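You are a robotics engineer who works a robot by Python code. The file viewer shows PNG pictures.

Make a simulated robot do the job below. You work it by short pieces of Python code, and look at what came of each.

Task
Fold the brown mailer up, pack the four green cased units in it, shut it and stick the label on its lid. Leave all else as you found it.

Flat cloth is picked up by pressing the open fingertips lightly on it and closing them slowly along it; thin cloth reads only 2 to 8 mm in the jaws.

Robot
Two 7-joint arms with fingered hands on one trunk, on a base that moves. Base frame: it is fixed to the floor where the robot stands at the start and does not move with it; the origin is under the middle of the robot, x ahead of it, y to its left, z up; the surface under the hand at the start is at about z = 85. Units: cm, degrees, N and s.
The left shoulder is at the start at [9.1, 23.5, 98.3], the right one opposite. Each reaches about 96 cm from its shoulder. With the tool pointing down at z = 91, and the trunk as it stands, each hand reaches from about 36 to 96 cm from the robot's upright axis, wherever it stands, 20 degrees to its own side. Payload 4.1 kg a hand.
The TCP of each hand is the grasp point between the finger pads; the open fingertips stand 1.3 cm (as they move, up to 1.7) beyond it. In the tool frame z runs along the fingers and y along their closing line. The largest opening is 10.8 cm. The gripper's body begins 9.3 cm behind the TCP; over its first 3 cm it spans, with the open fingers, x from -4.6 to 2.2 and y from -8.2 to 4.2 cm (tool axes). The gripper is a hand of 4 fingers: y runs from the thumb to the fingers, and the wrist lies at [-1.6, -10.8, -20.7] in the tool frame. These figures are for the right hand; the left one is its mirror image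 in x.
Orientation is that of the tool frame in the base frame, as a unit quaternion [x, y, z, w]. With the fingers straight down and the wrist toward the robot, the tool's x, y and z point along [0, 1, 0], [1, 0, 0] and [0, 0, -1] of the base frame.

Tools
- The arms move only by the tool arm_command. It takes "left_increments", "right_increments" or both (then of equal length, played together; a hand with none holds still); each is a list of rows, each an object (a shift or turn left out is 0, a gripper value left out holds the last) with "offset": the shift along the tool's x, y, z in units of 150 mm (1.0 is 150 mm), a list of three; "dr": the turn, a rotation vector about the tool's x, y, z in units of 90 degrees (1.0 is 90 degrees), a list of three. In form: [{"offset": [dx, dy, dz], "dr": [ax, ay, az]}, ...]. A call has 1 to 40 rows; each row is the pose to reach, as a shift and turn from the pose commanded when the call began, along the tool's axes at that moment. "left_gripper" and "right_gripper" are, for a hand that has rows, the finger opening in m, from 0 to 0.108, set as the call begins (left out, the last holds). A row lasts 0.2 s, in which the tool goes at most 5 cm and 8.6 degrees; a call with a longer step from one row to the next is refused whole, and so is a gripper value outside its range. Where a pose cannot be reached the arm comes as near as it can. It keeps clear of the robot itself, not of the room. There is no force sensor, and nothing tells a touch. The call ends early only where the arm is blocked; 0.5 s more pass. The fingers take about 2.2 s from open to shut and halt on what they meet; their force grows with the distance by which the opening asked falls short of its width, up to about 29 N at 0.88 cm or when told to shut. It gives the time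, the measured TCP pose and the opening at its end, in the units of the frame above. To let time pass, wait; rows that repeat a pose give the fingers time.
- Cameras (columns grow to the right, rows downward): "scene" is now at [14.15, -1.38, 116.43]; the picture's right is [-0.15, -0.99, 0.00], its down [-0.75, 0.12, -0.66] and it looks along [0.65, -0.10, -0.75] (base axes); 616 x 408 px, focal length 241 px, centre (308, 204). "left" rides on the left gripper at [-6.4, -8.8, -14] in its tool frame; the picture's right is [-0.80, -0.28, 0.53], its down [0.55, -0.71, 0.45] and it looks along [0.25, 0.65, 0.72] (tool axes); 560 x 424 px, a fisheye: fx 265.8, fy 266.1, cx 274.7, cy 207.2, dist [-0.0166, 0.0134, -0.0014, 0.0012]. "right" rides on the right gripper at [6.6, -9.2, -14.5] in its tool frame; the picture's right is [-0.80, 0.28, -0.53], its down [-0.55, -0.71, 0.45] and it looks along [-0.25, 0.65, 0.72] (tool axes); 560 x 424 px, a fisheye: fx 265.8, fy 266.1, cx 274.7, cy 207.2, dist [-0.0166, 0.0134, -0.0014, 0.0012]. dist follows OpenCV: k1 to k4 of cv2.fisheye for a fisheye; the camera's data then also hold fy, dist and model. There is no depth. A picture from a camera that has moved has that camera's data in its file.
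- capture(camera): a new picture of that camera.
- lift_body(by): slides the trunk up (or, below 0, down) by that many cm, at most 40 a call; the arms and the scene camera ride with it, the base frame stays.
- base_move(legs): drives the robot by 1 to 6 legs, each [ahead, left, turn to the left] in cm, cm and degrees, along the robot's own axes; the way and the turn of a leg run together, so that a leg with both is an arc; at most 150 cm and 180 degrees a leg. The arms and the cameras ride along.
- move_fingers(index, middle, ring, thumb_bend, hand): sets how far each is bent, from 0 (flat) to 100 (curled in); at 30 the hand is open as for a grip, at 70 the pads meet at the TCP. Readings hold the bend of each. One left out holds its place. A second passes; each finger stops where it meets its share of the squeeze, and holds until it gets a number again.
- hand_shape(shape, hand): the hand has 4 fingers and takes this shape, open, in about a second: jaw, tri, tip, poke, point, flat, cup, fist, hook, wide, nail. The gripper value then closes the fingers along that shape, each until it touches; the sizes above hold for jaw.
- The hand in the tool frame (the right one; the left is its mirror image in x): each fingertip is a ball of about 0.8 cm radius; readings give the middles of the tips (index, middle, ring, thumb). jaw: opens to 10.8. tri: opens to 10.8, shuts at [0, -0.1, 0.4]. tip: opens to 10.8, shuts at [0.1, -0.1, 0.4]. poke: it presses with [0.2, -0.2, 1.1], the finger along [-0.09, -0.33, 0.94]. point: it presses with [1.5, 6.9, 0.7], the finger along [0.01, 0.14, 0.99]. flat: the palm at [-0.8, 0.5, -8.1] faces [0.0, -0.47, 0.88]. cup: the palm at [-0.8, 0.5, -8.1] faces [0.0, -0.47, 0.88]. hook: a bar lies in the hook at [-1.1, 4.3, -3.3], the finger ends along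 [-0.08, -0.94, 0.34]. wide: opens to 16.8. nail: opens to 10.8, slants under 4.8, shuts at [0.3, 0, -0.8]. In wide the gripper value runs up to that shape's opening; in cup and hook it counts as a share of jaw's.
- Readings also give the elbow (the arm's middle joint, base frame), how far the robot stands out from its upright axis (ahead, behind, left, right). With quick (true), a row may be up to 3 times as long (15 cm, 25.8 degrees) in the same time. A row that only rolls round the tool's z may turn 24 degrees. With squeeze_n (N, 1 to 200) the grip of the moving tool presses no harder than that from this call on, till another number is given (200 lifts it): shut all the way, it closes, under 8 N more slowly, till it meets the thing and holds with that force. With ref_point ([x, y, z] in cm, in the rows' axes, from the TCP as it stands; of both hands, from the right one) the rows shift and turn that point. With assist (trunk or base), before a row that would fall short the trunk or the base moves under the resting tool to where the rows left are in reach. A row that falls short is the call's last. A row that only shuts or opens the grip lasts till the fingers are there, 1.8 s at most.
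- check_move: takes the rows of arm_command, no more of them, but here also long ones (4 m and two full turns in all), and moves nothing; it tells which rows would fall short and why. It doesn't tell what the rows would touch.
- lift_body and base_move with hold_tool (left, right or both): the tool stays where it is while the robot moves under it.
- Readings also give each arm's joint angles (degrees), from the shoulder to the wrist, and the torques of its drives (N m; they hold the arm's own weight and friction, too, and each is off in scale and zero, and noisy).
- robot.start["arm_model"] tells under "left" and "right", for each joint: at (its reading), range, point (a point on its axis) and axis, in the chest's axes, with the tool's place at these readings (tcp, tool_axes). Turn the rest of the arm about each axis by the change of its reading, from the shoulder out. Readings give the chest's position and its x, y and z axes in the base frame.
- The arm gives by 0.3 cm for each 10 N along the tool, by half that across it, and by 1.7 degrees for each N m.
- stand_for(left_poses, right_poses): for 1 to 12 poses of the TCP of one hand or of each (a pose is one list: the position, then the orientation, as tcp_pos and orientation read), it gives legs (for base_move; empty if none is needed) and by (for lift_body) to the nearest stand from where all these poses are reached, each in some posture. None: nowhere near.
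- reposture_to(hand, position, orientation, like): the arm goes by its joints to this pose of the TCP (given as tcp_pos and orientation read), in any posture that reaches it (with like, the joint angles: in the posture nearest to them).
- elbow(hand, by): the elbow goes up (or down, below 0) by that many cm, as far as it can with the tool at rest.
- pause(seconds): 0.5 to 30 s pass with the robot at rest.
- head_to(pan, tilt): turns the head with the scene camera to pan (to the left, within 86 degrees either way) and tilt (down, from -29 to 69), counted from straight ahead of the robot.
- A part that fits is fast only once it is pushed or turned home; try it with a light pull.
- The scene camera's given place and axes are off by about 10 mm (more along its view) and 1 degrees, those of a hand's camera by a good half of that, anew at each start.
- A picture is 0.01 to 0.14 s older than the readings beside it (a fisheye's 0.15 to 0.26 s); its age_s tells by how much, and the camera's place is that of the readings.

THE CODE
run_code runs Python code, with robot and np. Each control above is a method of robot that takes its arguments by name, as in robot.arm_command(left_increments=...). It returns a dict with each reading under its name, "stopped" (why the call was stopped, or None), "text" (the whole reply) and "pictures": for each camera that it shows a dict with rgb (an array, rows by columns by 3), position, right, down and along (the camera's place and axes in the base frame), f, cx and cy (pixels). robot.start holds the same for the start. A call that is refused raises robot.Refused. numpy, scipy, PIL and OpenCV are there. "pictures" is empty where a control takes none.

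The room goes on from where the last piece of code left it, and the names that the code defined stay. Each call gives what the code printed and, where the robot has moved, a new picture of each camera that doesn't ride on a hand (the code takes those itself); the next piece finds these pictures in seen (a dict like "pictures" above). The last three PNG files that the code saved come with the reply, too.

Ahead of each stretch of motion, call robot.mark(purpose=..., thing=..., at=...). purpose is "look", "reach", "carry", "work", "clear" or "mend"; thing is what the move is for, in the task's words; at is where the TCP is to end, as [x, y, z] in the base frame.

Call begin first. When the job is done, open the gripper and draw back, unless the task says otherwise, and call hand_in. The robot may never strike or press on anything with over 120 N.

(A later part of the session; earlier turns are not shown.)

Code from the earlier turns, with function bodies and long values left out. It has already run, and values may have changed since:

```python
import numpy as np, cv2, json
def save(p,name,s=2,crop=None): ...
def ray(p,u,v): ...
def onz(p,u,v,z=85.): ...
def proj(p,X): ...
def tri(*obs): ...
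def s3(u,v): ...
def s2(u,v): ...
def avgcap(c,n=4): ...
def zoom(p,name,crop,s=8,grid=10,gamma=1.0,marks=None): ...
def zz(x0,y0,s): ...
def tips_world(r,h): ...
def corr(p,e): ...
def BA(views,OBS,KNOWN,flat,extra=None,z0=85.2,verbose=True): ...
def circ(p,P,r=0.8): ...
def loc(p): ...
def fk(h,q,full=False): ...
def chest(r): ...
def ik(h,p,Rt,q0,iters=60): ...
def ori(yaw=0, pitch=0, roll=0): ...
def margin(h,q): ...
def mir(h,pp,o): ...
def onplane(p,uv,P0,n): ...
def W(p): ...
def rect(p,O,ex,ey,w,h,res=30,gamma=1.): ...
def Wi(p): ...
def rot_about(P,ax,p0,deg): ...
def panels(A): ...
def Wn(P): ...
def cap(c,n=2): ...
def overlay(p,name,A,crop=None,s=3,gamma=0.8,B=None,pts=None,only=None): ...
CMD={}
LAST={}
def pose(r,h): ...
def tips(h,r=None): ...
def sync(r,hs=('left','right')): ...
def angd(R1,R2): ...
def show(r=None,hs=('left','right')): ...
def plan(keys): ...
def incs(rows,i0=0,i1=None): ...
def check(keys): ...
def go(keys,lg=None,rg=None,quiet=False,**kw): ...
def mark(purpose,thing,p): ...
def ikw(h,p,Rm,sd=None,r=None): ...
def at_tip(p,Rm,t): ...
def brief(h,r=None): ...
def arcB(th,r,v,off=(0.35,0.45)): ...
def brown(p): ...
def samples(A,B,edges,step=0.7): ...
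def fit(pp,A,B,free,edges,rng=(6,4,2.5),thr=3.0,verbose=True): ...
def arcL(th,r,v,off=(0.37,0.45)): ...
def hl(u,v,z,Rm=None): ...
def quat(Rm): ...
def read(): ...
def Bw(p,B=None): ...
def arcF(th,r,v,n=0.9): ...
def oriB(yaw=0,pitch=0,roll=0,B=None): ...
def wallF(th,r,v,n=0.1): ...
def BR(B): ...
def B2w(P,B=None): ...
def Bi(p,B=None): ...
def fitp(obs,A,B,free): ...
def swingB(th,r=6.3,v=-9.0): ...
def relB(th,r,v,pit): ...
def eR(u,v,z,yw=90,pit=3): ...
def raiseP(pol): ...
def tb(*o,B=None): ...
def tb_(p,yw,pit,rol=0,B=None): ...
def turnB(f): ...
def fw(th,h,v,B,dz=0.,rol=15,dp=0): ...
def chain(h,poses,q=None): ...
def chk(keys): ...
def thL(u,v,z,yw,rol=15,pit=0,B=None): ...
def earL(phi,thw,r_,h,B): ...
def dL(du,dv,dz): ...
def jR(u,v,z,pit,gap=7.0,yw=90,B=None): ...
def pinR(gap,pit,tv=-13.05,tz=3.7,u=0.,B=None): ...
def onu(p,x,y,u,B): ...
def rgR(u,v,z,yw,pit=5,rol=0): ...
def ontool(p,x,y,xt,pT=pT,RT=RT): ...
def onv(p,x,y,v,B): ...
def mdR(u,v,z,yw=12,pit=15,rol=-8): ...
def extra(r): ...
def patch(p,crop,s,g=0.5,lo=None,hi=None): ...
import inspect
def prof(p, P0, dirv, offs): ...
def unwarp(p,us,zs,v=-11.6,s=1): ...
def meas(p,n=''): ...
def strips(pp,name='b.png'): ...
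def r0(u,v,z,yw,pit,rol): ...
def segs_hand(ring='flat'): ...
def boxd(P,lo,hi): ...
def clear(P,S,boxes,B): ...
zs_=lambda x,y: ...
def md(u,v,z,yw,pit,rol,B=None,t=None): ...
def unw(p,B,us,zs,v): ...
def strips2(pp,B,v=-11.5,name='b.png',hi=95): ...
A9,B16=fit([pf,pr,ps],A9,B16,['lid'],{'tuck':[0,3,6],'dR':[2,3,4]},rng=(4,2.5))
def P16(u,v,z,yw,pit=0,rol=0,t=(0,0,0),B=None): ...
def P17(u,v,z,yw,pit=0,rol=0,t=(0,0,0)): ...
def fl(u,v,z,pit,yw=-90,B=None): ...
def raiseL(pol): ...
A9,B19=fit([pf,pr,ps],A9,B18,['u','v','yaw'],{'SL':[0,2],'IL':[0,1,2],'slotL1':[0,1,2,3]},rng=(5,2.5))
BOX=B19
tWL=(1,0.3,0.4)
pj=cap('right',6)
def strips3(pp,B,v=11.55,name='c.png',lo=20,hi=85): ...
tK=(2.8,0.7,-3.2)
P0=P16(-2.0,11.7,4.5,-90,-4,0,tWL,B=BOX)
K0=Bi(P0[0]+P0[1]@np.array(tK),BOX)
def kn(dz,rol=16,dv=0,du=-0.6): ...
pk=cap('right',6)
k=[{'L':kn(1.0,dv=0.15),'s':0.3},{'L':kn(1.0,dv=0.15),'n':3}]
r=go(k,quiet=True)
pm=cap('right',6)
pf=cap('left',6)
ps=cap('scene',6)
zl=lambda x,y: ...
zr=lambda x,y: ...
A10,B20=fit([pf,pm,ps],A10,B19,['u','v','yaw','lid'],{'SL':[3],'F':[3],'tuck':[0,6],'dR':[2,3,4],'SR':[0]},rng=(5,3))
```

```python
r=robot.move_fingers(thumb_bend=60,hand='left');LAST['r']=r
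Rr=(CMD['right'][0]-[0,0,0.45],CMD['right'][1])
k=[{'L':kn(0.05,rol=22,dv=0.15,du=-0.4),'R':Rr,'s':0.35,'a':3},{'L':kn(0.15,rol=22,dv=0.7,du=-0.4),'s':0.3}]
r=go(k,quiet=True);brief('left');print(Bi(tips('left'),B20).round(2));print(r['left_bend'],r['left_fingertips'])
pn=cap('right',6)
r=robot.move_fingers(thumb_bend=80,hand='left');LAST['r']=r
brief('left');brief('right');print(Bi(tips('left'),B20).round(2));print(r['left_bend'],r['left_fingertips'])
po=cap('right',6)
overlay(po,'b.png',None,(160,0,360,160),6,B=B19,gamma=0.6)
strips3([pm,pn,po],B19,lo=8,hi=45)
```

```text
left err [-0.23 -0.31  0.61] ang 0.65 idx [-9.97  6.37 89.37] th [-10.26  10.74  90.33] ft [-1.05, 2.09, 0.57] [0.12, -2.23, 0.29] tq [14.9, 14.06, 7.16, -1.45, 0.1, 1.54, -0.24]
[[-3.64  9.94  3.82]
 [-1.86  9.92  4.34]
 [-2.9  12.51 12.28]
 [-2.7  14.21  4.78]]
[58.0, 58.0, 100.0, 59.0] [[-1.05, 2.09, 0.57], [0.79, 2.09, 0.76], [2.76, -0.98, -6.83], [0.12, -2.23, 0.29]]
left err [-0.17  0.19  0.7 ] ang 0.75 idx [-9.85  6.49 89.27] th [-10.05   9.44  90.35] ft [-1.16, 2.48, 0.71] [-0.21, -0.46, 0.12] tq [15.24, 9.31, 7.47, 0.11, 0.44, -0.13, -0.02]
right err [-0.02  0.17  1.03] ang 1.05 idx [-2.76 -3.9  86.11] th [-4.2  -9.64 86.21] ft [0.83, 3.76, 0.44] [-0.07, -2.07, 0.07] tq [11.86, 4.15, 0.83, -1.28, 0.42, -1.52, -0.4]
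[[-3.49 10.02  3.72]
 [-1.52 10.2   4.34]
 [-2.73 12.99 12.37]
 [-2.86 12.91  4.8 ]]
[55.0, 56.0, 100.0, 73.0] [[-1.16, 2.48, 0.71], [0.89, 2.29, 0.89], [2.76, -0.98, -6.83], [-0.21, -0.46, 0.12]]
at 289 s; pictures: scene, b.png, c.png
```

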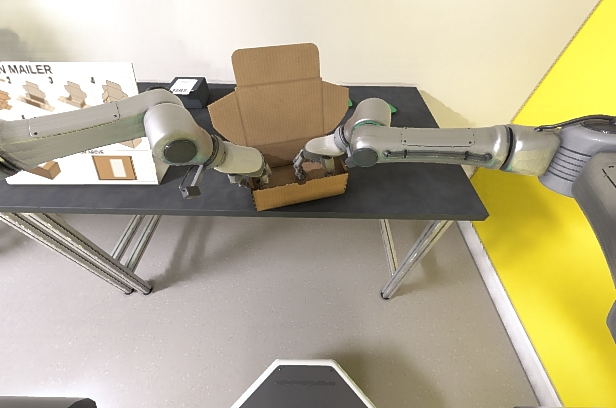

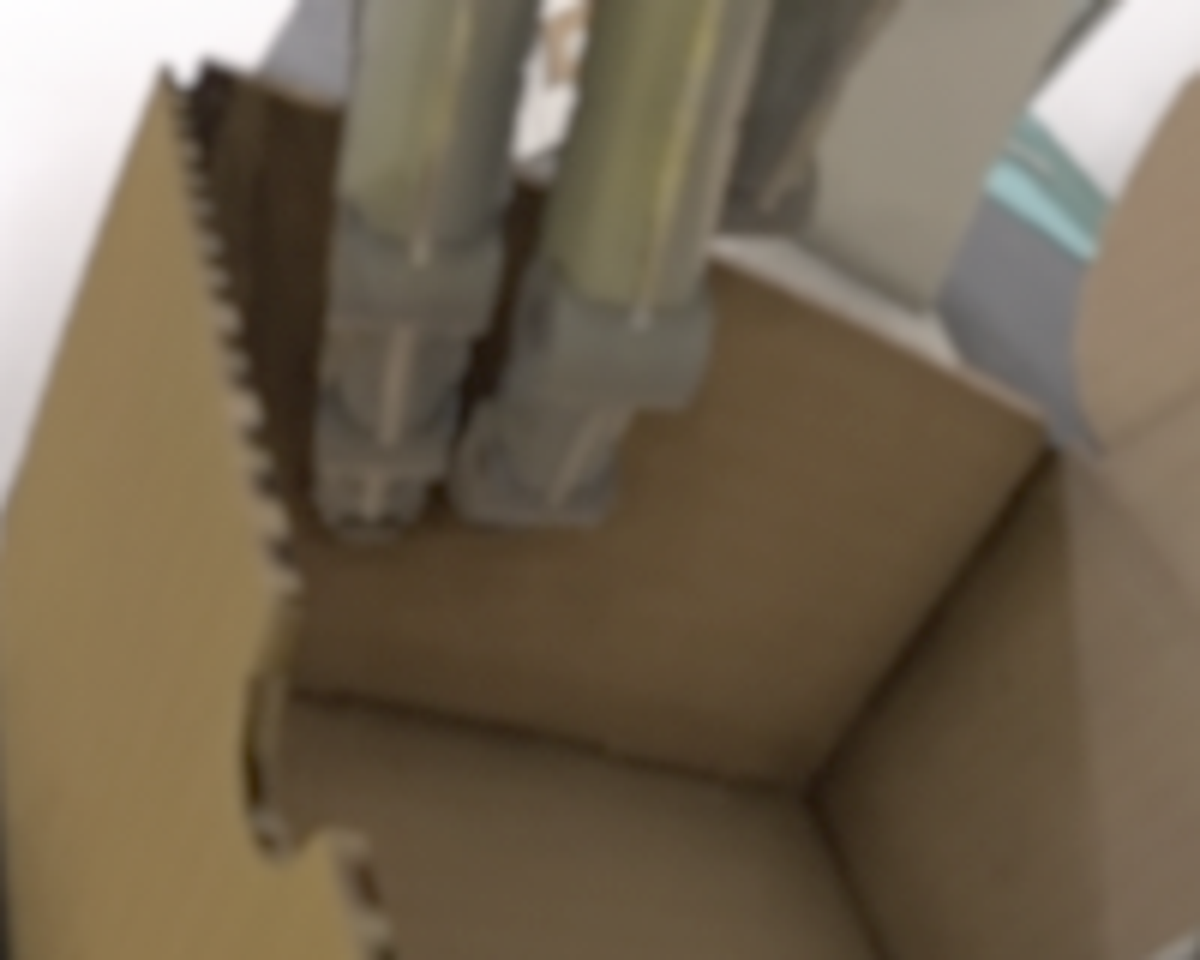

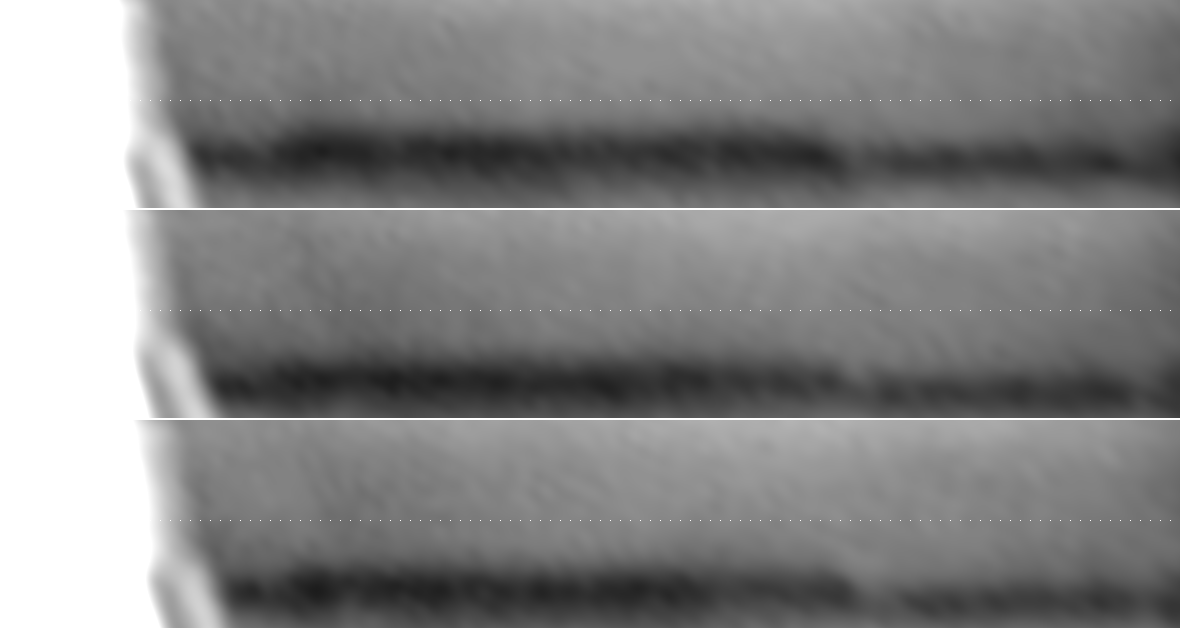

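```python
tC=(0,0.95,0.5)
Cc=Bi(CMD['left'][0]+CMD['left'][1]@np.array(tC),B20);print(Cc)
def pc_(dz,pit,rol=22,dv=0): return P16(Cc[0],Cc[1]+dv,Cc[2]+dz,-90+B19['yaw']-B20['yaw'],pit,rol,tC,B=B20)
k=[{'L':pc_(0.55,16,dv=0.15),'a':3},{'L':pc_(0.55,16,dv=0.15),'n':2}]
print(chk(k))
r=go(k,quiet=True);brief('left');brief('right');print(Bi(tips('left'),B20).round(2));print(r['left_bend'],r['left_fingertips'])
pp_=cap('right',6)
overlay(pp_,'b.png',None,(160,0,360,160),6,B=B19,gamma=0.6)
strips3([pm,po,pp_],B19,lo=8,hi=45)
```

```text
[-2.39 11.3   3.73]
OK
left err [-0.18  0.29  0.19] ang 0.30 idx [-9.86  7.21 89.71] th [-10.17   9.37  90.26] ft [-0.99, 1.88, 0.72] [-0.26, -0.04, -0.19] tq [20.04, 9.54, 13.77, 2.76, 1.69, -3.06, 0.18]
right err [0.   0.21 1.04] ang 0.99 idx [-2.73 -3.86 86.12] th [-4.17 -9.59 86.22] ft [0.83, 3.76, 0.44] [-0.07, -2.07, 0.07] tq [11.22, 4.45, 0.55, -1.43, 0.35, -1.54, -0.41]
[[-3.3  10.71  4.16]
 [-1.62 10.72  4.75]
 [-2.75 15.77 11.47]
 [-3.   12.87  4.71]]
[59.0, 58.0, 100.0, 74.0] [[-0.99, 1.88, 0.72], [0.78, 2.05, 0.84], [2.76, -0.98, -6.83], [-0.26, -0.04, -0.19]]
at 291 s; pictures: scene, b.png, c.png
```

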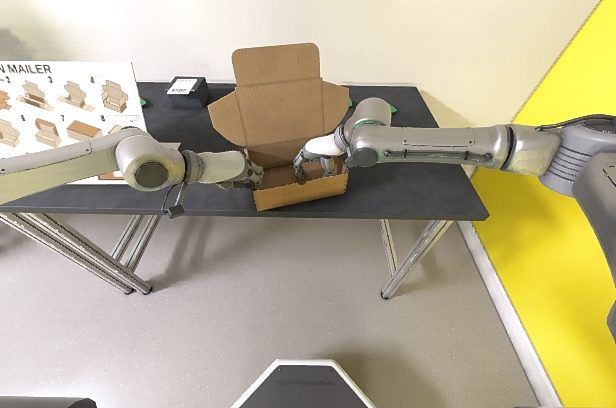

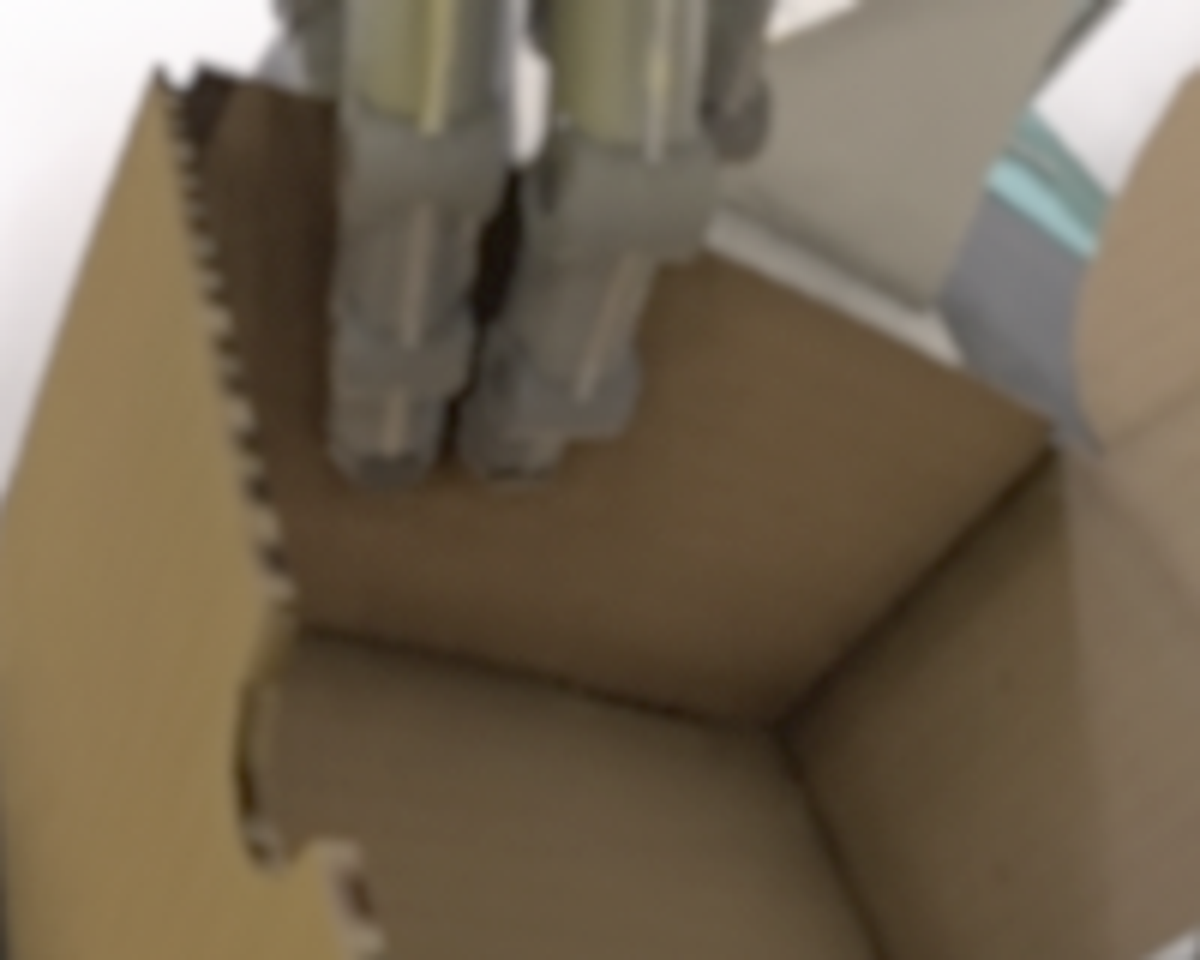

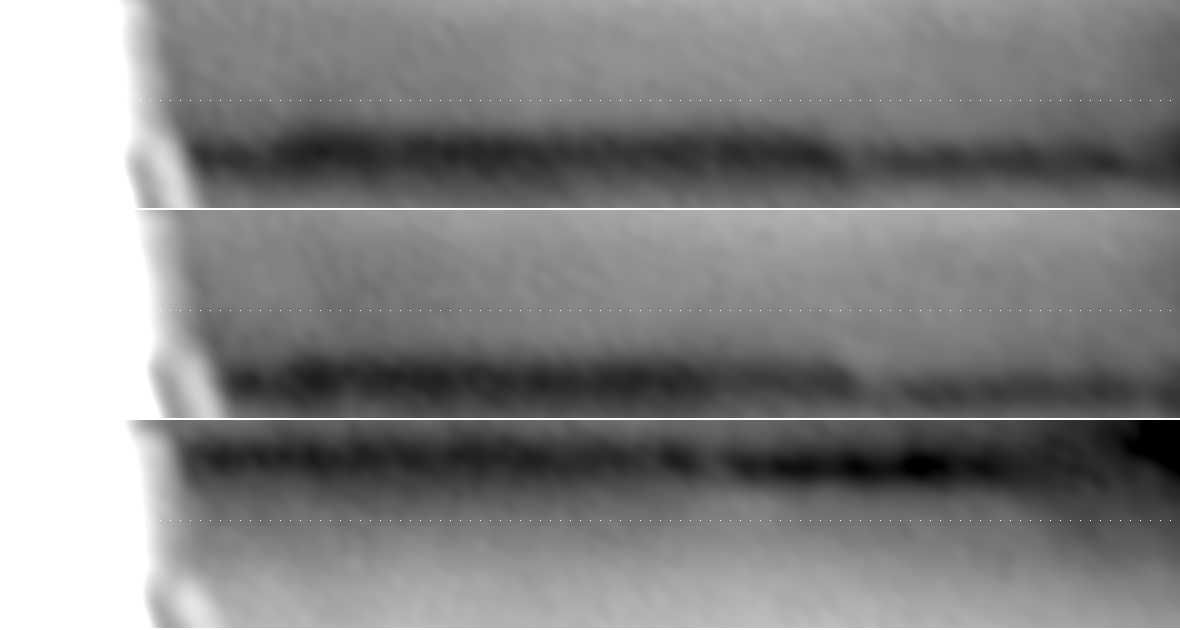

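```python
k=[{'L':pc_(0.45,-8,10,dv=0.3),'a':4},{'L':pc_(-1.1,-8,10,dv=0.35),'s':0.4}]
print(chk(k))
r=go(k,quiet=True);brief('left');brief('right');print(Bi(tips('left'),B20).round(2));print(r['left_bend'],r['left_fingertips'])
pq=cap('right',6)
overlay(pq,'b.png',None,(160,0,360,160),6,B=B19,gamma=0.6)
zs=np.arange(1.3,-0.6,-0.01)
strips3([pp_,pq],B19,lo=8,hi=45)
```

```text
OK
left err [-0.08  0.01  1.32] ang 1.22 idx [-10.     7.16  89.01] th [-9.94  9.22 90.08] ft [-1.06, 1.96, 0.69] [-0.26, -0.11, 0.01] tq [10.93, 4.19, 2.72, -0.05, -0.25, -0.25, 0.03]
right err [-0.01  0.15  1.04] ang 1.03 idx [-2.73 -3.93 86.12] th [-4.19 -9.65 86.22] ft [0.83, 3.76, 0.44] [-0.07, -2.07, 0.07] tq [11.51, 3.46, 0.35, -0.46, 0.98, -1.56, -0.32]
[[-3.45 10.7   3.46]
 [-1.56 10.67  3.81]
 [-1.12 12.66 11.86]
 [-2.82 12.66  4.53]]
[59.0, 59.0, 100.0, 75.0] [[-1.06, 1.96, 0.69], [0.86, 1.97, 0.7], [2.76, -0.98, -6.83], [-0.26, -0.11, 0.01]]
at 294 s; pictures: scene, b.png, c.png
```

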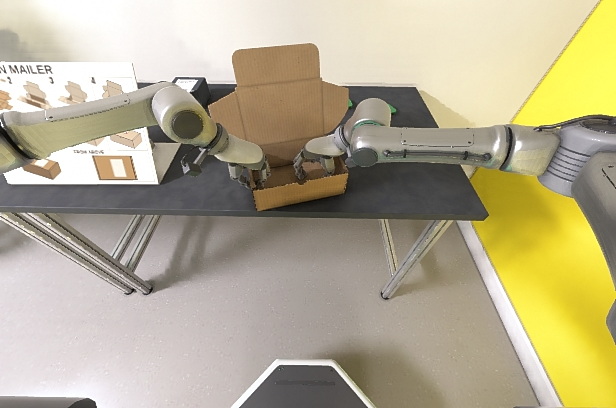

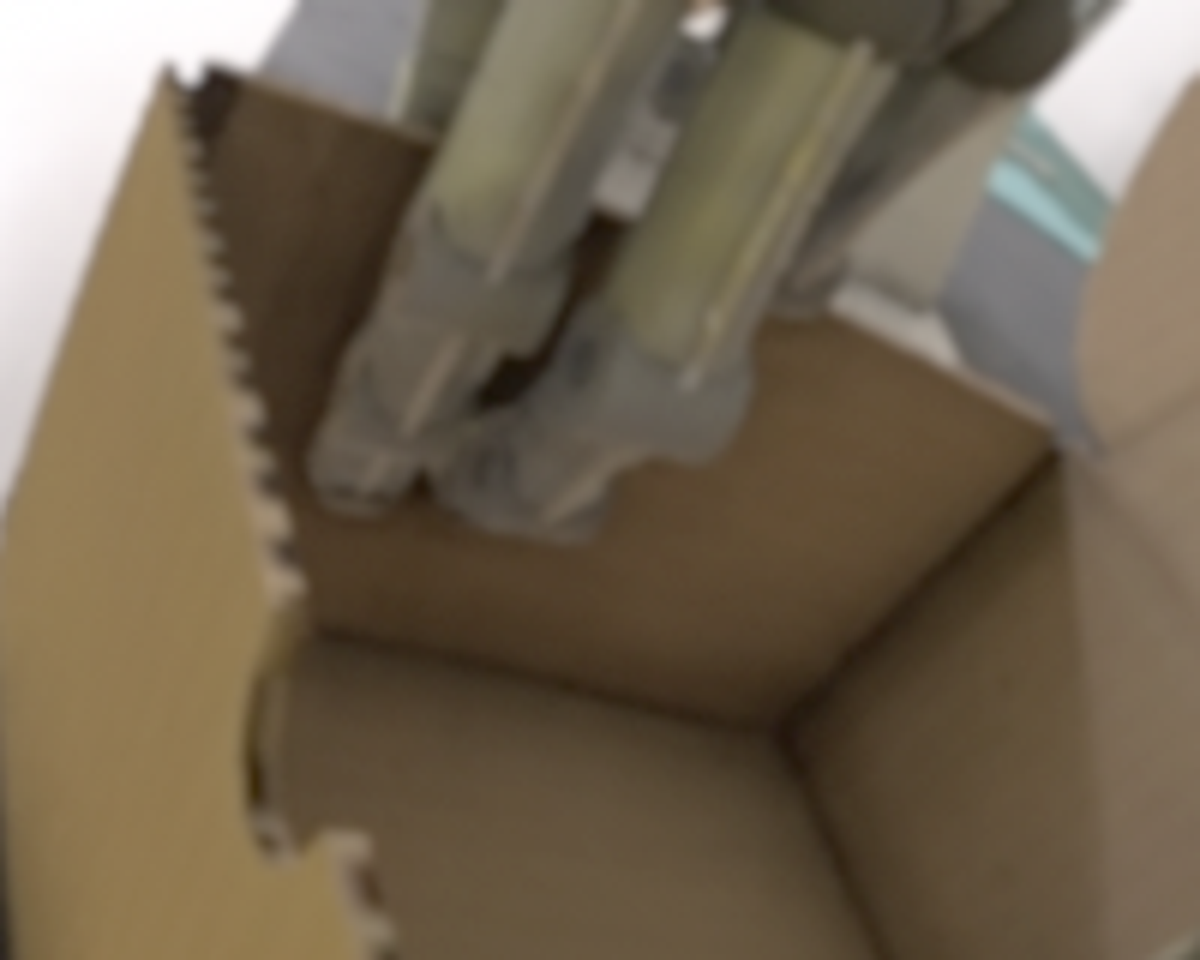

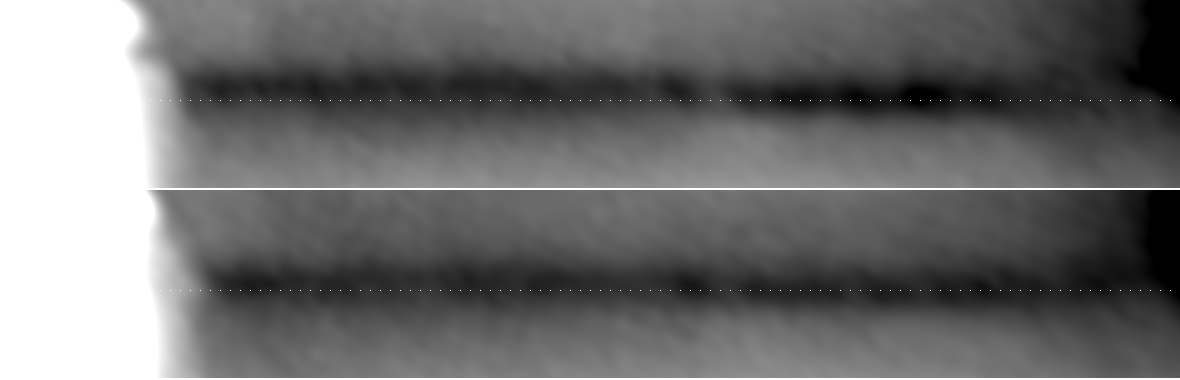

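```python
r=go([{'L':pc_(-1.8,-8,10,dv=0.35),'s':0.4}],quiet=True);brief('left');print(Bi(tips('left'),B20).round(2))
pq2=cap('right',4)
mark('clear','brown mailer: left inner wall',pc_(1.6,-6,10,dv=0.35)[0])
r=robot.move_fingers(index=46,middle=46,thumb_bend=56,hand='left');LAST['r']=r
r=go([{'L':pc_(1.6,-6,10,dv=0.35),'s':1.2}],quiet=True);brief('left');print(Bi(tips('left'),B20).round(2));print(r['left_bend'],r['left_fingertips'])
pq3=cap('right',6)
overlay(pq3,'b.png',None,(160,0,360,160),6,B=B19,gamma=0.6)
strips3([pp_,pq,pq2,pq3],B19,lo=8,hi=45)
```

```text
left err [-0.06 -0.05  1.68] ang 1.46 idx [-9.94  7.15 88.85] th [-9.89  9.29 89.75] ft [-0.98, 1.89, 0.53] [-0.19, -0.23, 0.02] tq [7.62, 2.13, -2.08, 0.25, -0.39, 0.54, 0.35]
[[-3.39 10.68  3.3 ]
 [-1.52 10.71  3.52]
 [-1.26 12.7  11.61]
 [-2.75 12.71  4.2 ]]
left err [-0.31  0.06  0.55] ang 0.23 idx [-9.55  5.3  90.96] th [-10.55  12.    92.04] ft [-0.92, 3.97, 0.51] [0.14, -2.81, 0.29] tq [19.56, 8.88, 10.46, 0.3, 1.18, -0.82, 0.01]
[[-3.53  8.79  5.41]
 [-1.83  8.7   5.66]
 [-1.39 12.98 13.75]
 [-2.63 15.51  6.49]]
[46.0, 46.0, 100.0, 53.0] [[-0.92, 3.97, 0.51], [0.8, 4.06, 0.55], [2.61, -1.01, -6.87], [0.14, -2.81, 0.29]]
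at 297 s; pictures: scene, b.png, c.png
```

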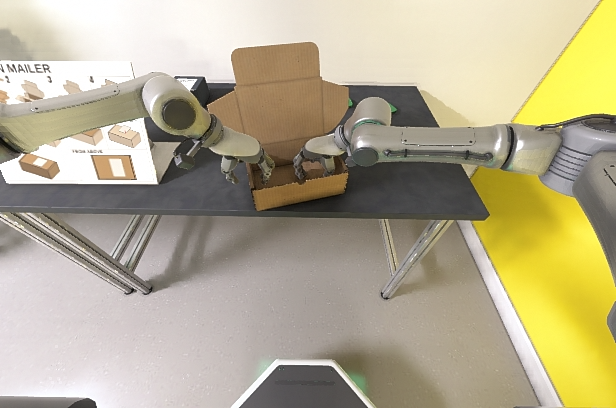

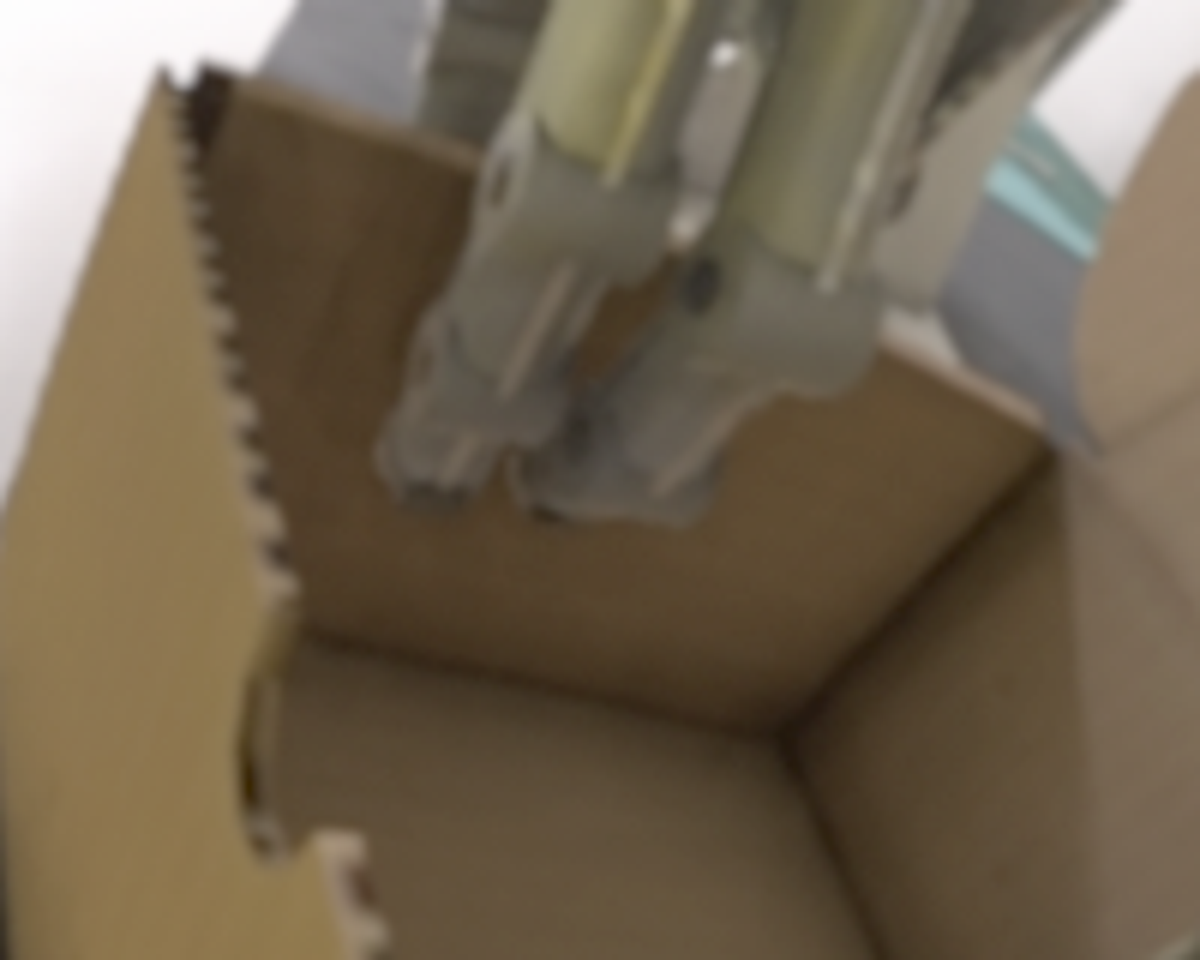

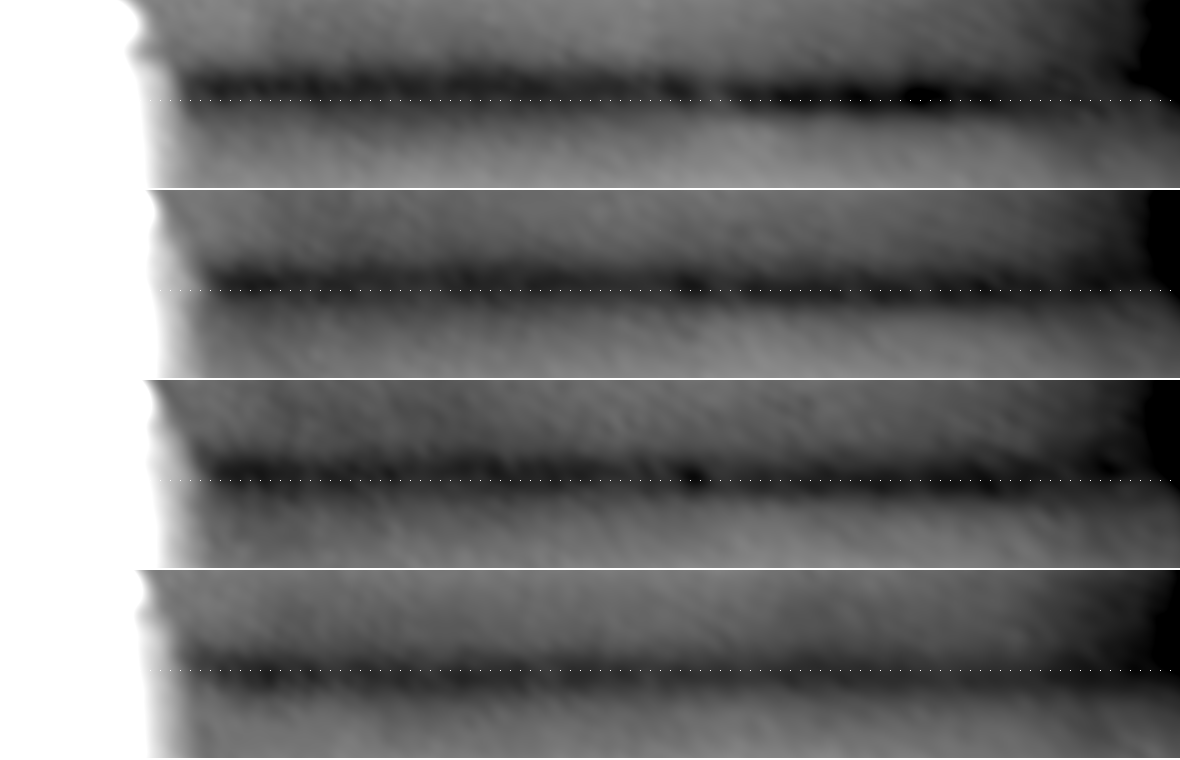

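```python
pf=cap('left',3);ps=cap('scene',3)
A10.update(IL=180)
A10,B21=fit([pf,pq3,ps],A10,B20,['u','v','yaw','lid'],{'SL':[3],'F':[3],'tuck':[0,6],'dR':[2,3,4],'SR':[0]},rng=(4,2.5))
BT=dict(B21);BT.update(u=5.0,v=-0.5,yaw=0.0)
def carry(P,Ba,Bb):
    return (Bw(Bi(P[0],Ba),Bb),BR(Bb).as_matrix()@BR(Ba).inv().as_matrix()@P[1])
PL=carry(CMD['left'],B21,BT)
print(LAST['r']['left_joint angles'],LAST['r']['right_joint angles'],Bi(tips('left'),B21))
kR=[{'R':P16(-0.5,-5,11.5,48,2,B=B16),'s':3}]
kb=[{'L':PL,'R':(np.array([-14,-30,104.]),ori(35,0,0)),'s':2.2,'a':5}]
print(chk(kR+kb));chain('left',[PL]);chain('right',[kR[0]['R'],kb[0]['R']])
print(chest(LAST['r']))
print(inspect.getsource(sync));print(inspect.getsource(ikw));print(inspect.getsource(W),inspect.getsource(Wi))
```

```text
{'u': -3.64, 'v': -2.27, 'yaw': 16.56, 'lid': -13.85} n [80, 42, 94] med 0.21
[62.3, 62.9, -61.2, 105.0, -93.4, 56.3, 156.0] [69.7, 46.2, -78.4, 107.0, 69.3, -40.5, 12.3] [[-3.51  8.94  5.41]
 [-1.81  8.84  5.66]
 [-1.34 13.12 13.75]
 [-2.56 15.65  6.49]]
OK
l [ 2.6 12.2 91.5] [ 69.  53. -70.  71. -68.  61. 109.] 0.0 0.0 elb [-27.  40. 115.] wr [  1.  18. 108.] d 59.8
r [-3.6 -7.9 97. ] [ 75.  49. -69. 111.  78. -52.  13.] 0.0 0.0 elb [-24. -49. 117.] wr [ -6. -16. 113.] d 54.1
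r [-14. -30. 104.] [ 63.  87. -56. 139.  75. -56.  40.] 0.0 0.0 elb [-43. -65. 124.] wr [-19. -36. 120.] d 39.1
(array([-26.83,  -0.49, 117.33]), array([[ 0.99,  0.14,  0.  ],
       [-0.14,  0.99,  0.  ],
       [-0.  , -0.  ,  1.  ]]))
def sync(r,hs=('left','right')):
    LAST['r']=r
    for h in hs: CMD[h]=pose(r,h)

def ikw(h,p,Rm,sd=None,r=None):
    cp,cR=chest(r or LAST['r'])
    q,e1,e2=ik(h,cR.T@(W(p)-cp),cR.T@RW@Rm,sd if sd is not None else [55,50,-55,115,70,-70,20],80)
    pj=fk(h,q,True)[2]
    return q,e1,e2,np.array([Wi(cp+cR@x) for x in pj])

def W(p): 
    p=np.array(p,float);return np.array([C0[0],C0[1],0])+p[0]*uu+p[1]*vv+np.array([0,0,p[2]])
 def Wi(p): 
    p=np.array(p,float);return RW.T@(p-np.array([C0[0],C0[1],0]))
at 297 s; pictures: scene
```

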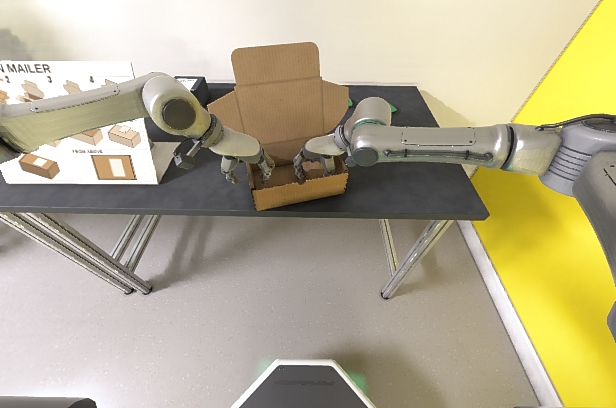

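```python
mark('carry','brown mailer',PL[0])
r=robot.move_fingers(index=64,middle=64,thumb_bend=76,hand='left');LAST['r']=r
r=go(kR,quiet=True);print(r['left_bend'],r['left_fingertips'])
r=go(kb,quiet=True);brief('left');print(r['left_bend'],r['left_fingertips'],r['left_joint angles'])
pf=cap('left',3);pr=cap('right',3);ps=cap('scene',4)
overlay(ps,'a.png',A10,(150,20,450,240),4,B=BT)
overlay(pr,'b.png',A10,None,2.2,B=BT)
```

```text
[59.0, 59.0, 100.0, 74.0] [[-0.94, 2.15, 0.57], [1.0, 2.06, 0.63], [2.75, -1.06, -6.8], [-0.31, 0.11, -0.09]]
left err [-0.1   0.08  0.4 ] ang 0.43 idx [ 1.72 10.09 90.86] th [ 2.14 12.15 91.89] ft [-0.87, 2.26, 0.65] [-0.31, 0.11, -0.09] tq [23.67, 10.42, 8.95, 1.28, 1.05, -0.35, 0.15]
[58.0, 59.0, 100.0, 74.0] [[-0.87, 2.26, 0.65], [1.0, 2.06, 0.63], [2.75, -1.06, -6.8], [-0.31, 0.11, -0.09]] [63.9, 51.9, -58.3, 71.9, -76.0, 66.3, 111.4]
at 304 s; pictures: scene, a.png, b.png
```

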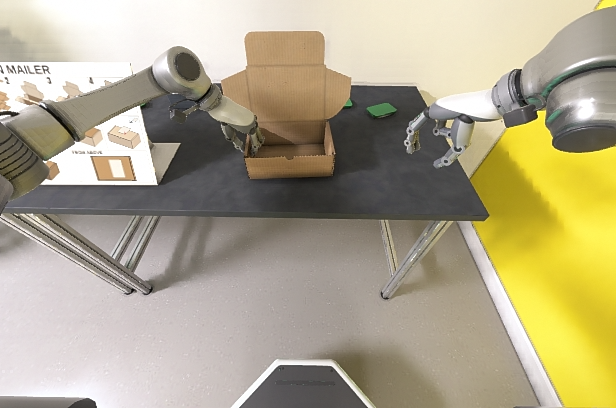

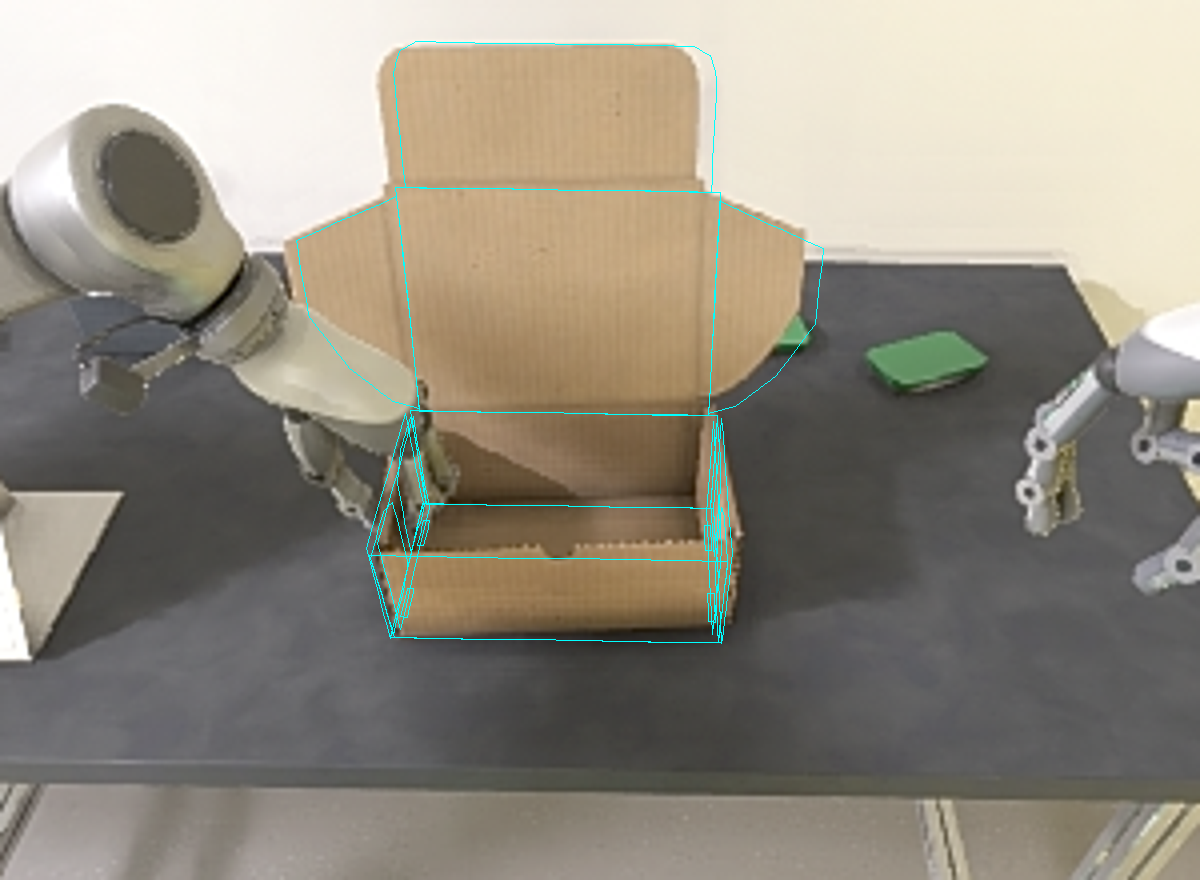

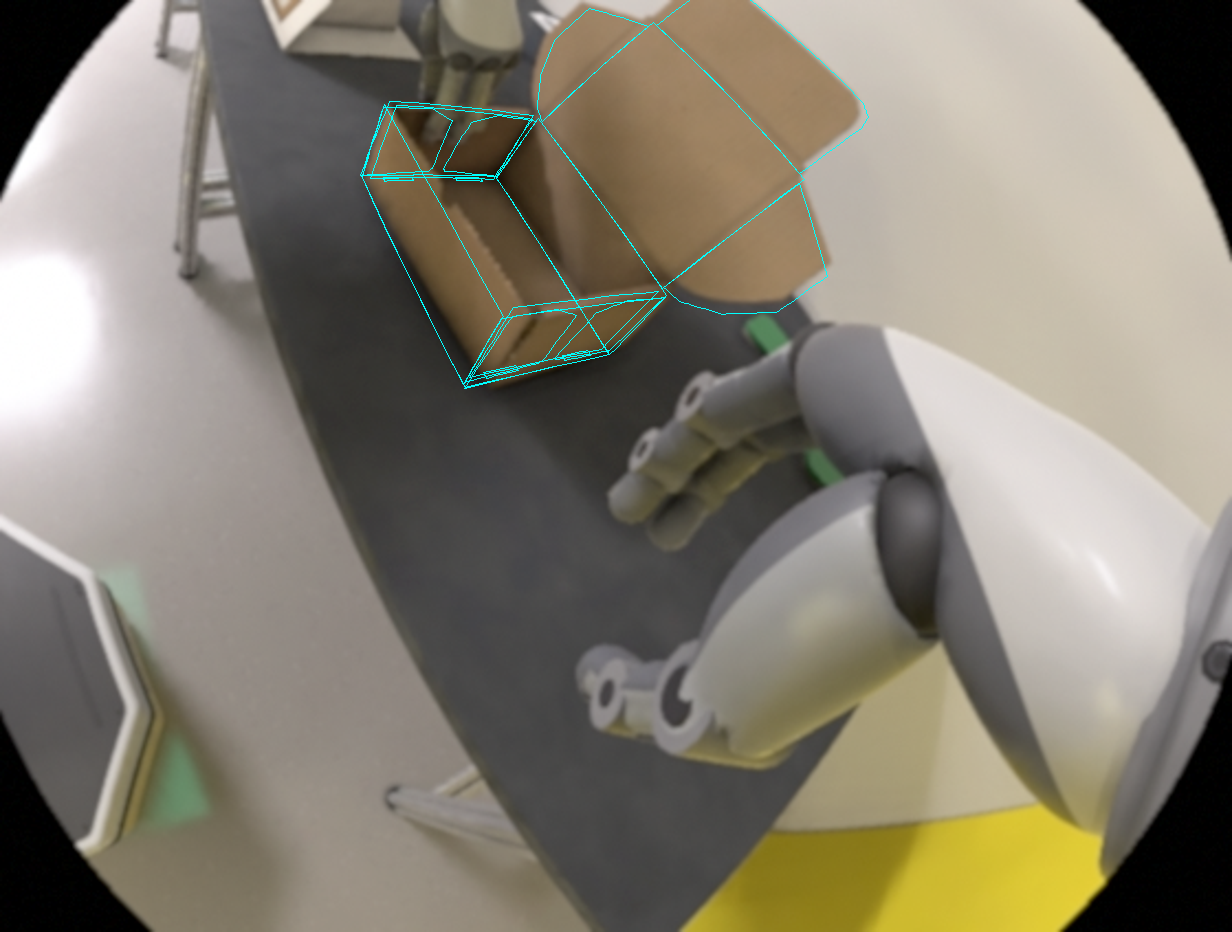

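```python
A10,B22=fit([pf,pr,ps],A10,dict(BT,yaw=3.0,u=5.5),['u','v','yaw','lid'],{'F':[3],'tuck':[0,3,6],'dR':[2,3,4],'dL':[3,4],'SR':[3]},rng=(5,3,2))
BOX=B22
p0,R0=CMD['left']
for tgt in [(np.array([-24,42,118.]),ori(-30,10,0)),(np.array([-22,40,118.]),ori(-30,30,0)),(np.array([-20,40,118.]),ori(-45,40,0))]:
    k=[{'L':(p0+[0,0,7],R0),'s':3},{'L':((p0+tgt[0])/2+[0,-5,4],ori(-70,25,10)),'s':4.5},{'L':tgt,'s':4.5}]
    print(chk(k));q=chain('left',[x['L'] for x in k])
c=check(k)
```

```text
{'u': 5.94, 'v': -0.52, 'yaw': 4.42, 'lid': -13.01} n [77, 123, 113] med 0.24
OK
l [ 2.6 12.2 98.5] [ 76.  56. -71.  73. -65.  64. 112.] 0.0 0.0 elb [-26.  40. 119.] wr [  1.  18. 115.] d 58.6
l [-10.7  22.1 108.7] [ 47.  95. -53. 109. -27.  35. 101.] 0.0 0.0 elb [-48.  55. 123.] wr [-17.  35. 120.] d 44.5
l [-24.  42. 118.] [ 50. 136. -65. 113. -18.  43. 119.] 0.0 0.0 elb [-69.  48. 139.] wr [-32.  49. 133.] d 42.5
OK
l [ 2.6 12.2 98.5] [ 76.  56. -71.  73. -65.  64. 112.] 0.0 0.0 elb [-26.  40. 119.] wr [  1.  18. 115.] d 58.6
l [ -9.7  21.1 108.7] [ 50.  93. -56. 108. -29.  35. 103.] 0.0 0.0 elb [-47.  54. 123.] wr [-16.  34. 120.] d 45.0
l [-22.  40. 118.] [ 64. 137. -84. 125.  12.  28.  85.] 0.0 0.0 elb [-72.  49. 136.] wr [-34.  49. 128.] d 40.1
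OK
l [ 2.6 12.2 98.5] [ 76.  56. -71.  73. -65.  64. 112.] 0.0 0.0 elb [-26.  40. 119.] wr [  1.  18. 115.] d 58.6
l [ -8.7  21.1 108.7] [ 52.  91. -57. 106. -30.  36. 104.] 0.0 0.0 elb [-46.  54. 123.] wr [-15.  34. 120.] d 45.9
l [-20.  40. 118.] [ 47. 130. -76. 118.  33.  48.  60.] 0.0 0.0 elb [-66.  50. 137.] wr [-30.  53. 126.] d 44.9
14 rows: every row is in reach
left fingertips at the last pose, as now bent (base frame): [[25.8, 36.4, 119.3], [27.2, 37.6, 119.3], [24.3, 44.3, 122.9], [25.0, 38.4, 118.5]]
at 304 s; pictures: scene
```

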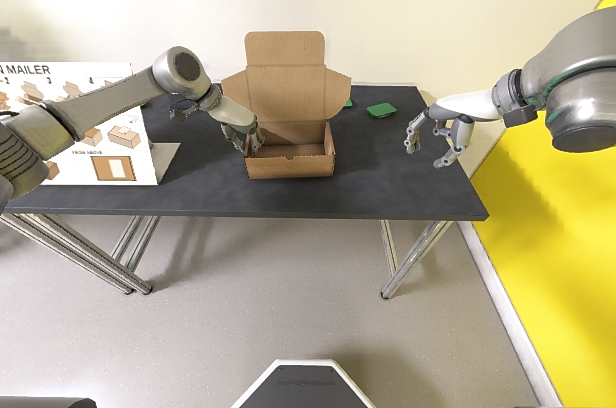

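```python
k=[{'L':(p0+[0,0,6.5],R0),'s':3},{'L':(np.array([-11,20,106.]),ori(-80,15,8)),'s':4.5},{'L':(np.array([-27,34,111.]),ori(-72,25,4)),'s':4.5}]
print(chk(k));q=chain('left',[x['L'] for x in k])
if chk(k)=='OK':
    mark('clear','brown mailer',k[-1]['L'][0])
    r=robot.move_fingers(index=46,middle=46,thumb_bend=57,hand='left');LAST['r']=r
    r=go(k,quiet=True);brief('left');print(r['left_joint angles'])
    pf=cap('left',3);ps0=cap('scene',6)
    zoom(ps0,'a.png',(130,60,430,200),4.5)
    zoom(pf,'b.png',(0,0,560,424),2)
```

```text
OK
l [ 2.6 12.2 98. ] [ 75.  56. -71.  73. -65.  64. 112.] 0.0 0.0 elb [-26.  40. 119.] wr [  1.  18. 115.] d 58.6
l [-11.  20. 106.] [ 60.  88. -63. 103. -39.  48. 107.] 0.0 0.0 elb [-43.  53. 123.] wr [-14.  31. 120.] d 45.8
l [-27.  34. 111.] [ 47. 127. -76. 119.   4.  58.  64.] 0.0 0.0 elb [-65.  51. 136.] wr [-31.  47. 123.] d 40.1
left err [-0.59  0.19  0.53] ang 0.56 idx [-27.07  30.25 112.75] th [-28.05  36.49 110.19] ft [-0.78, 4.06, 0.49] [0.26, -2.67, 0.25] tq [3.95, 16.15, 9.52, -0.25, 1.65, -0.46, 0.04]
[-28.9, 82.9, 36.1, 108.5, -35.9, 69.8, 108.4]
at 309 s; pictures: scene, a.png, b.png
```

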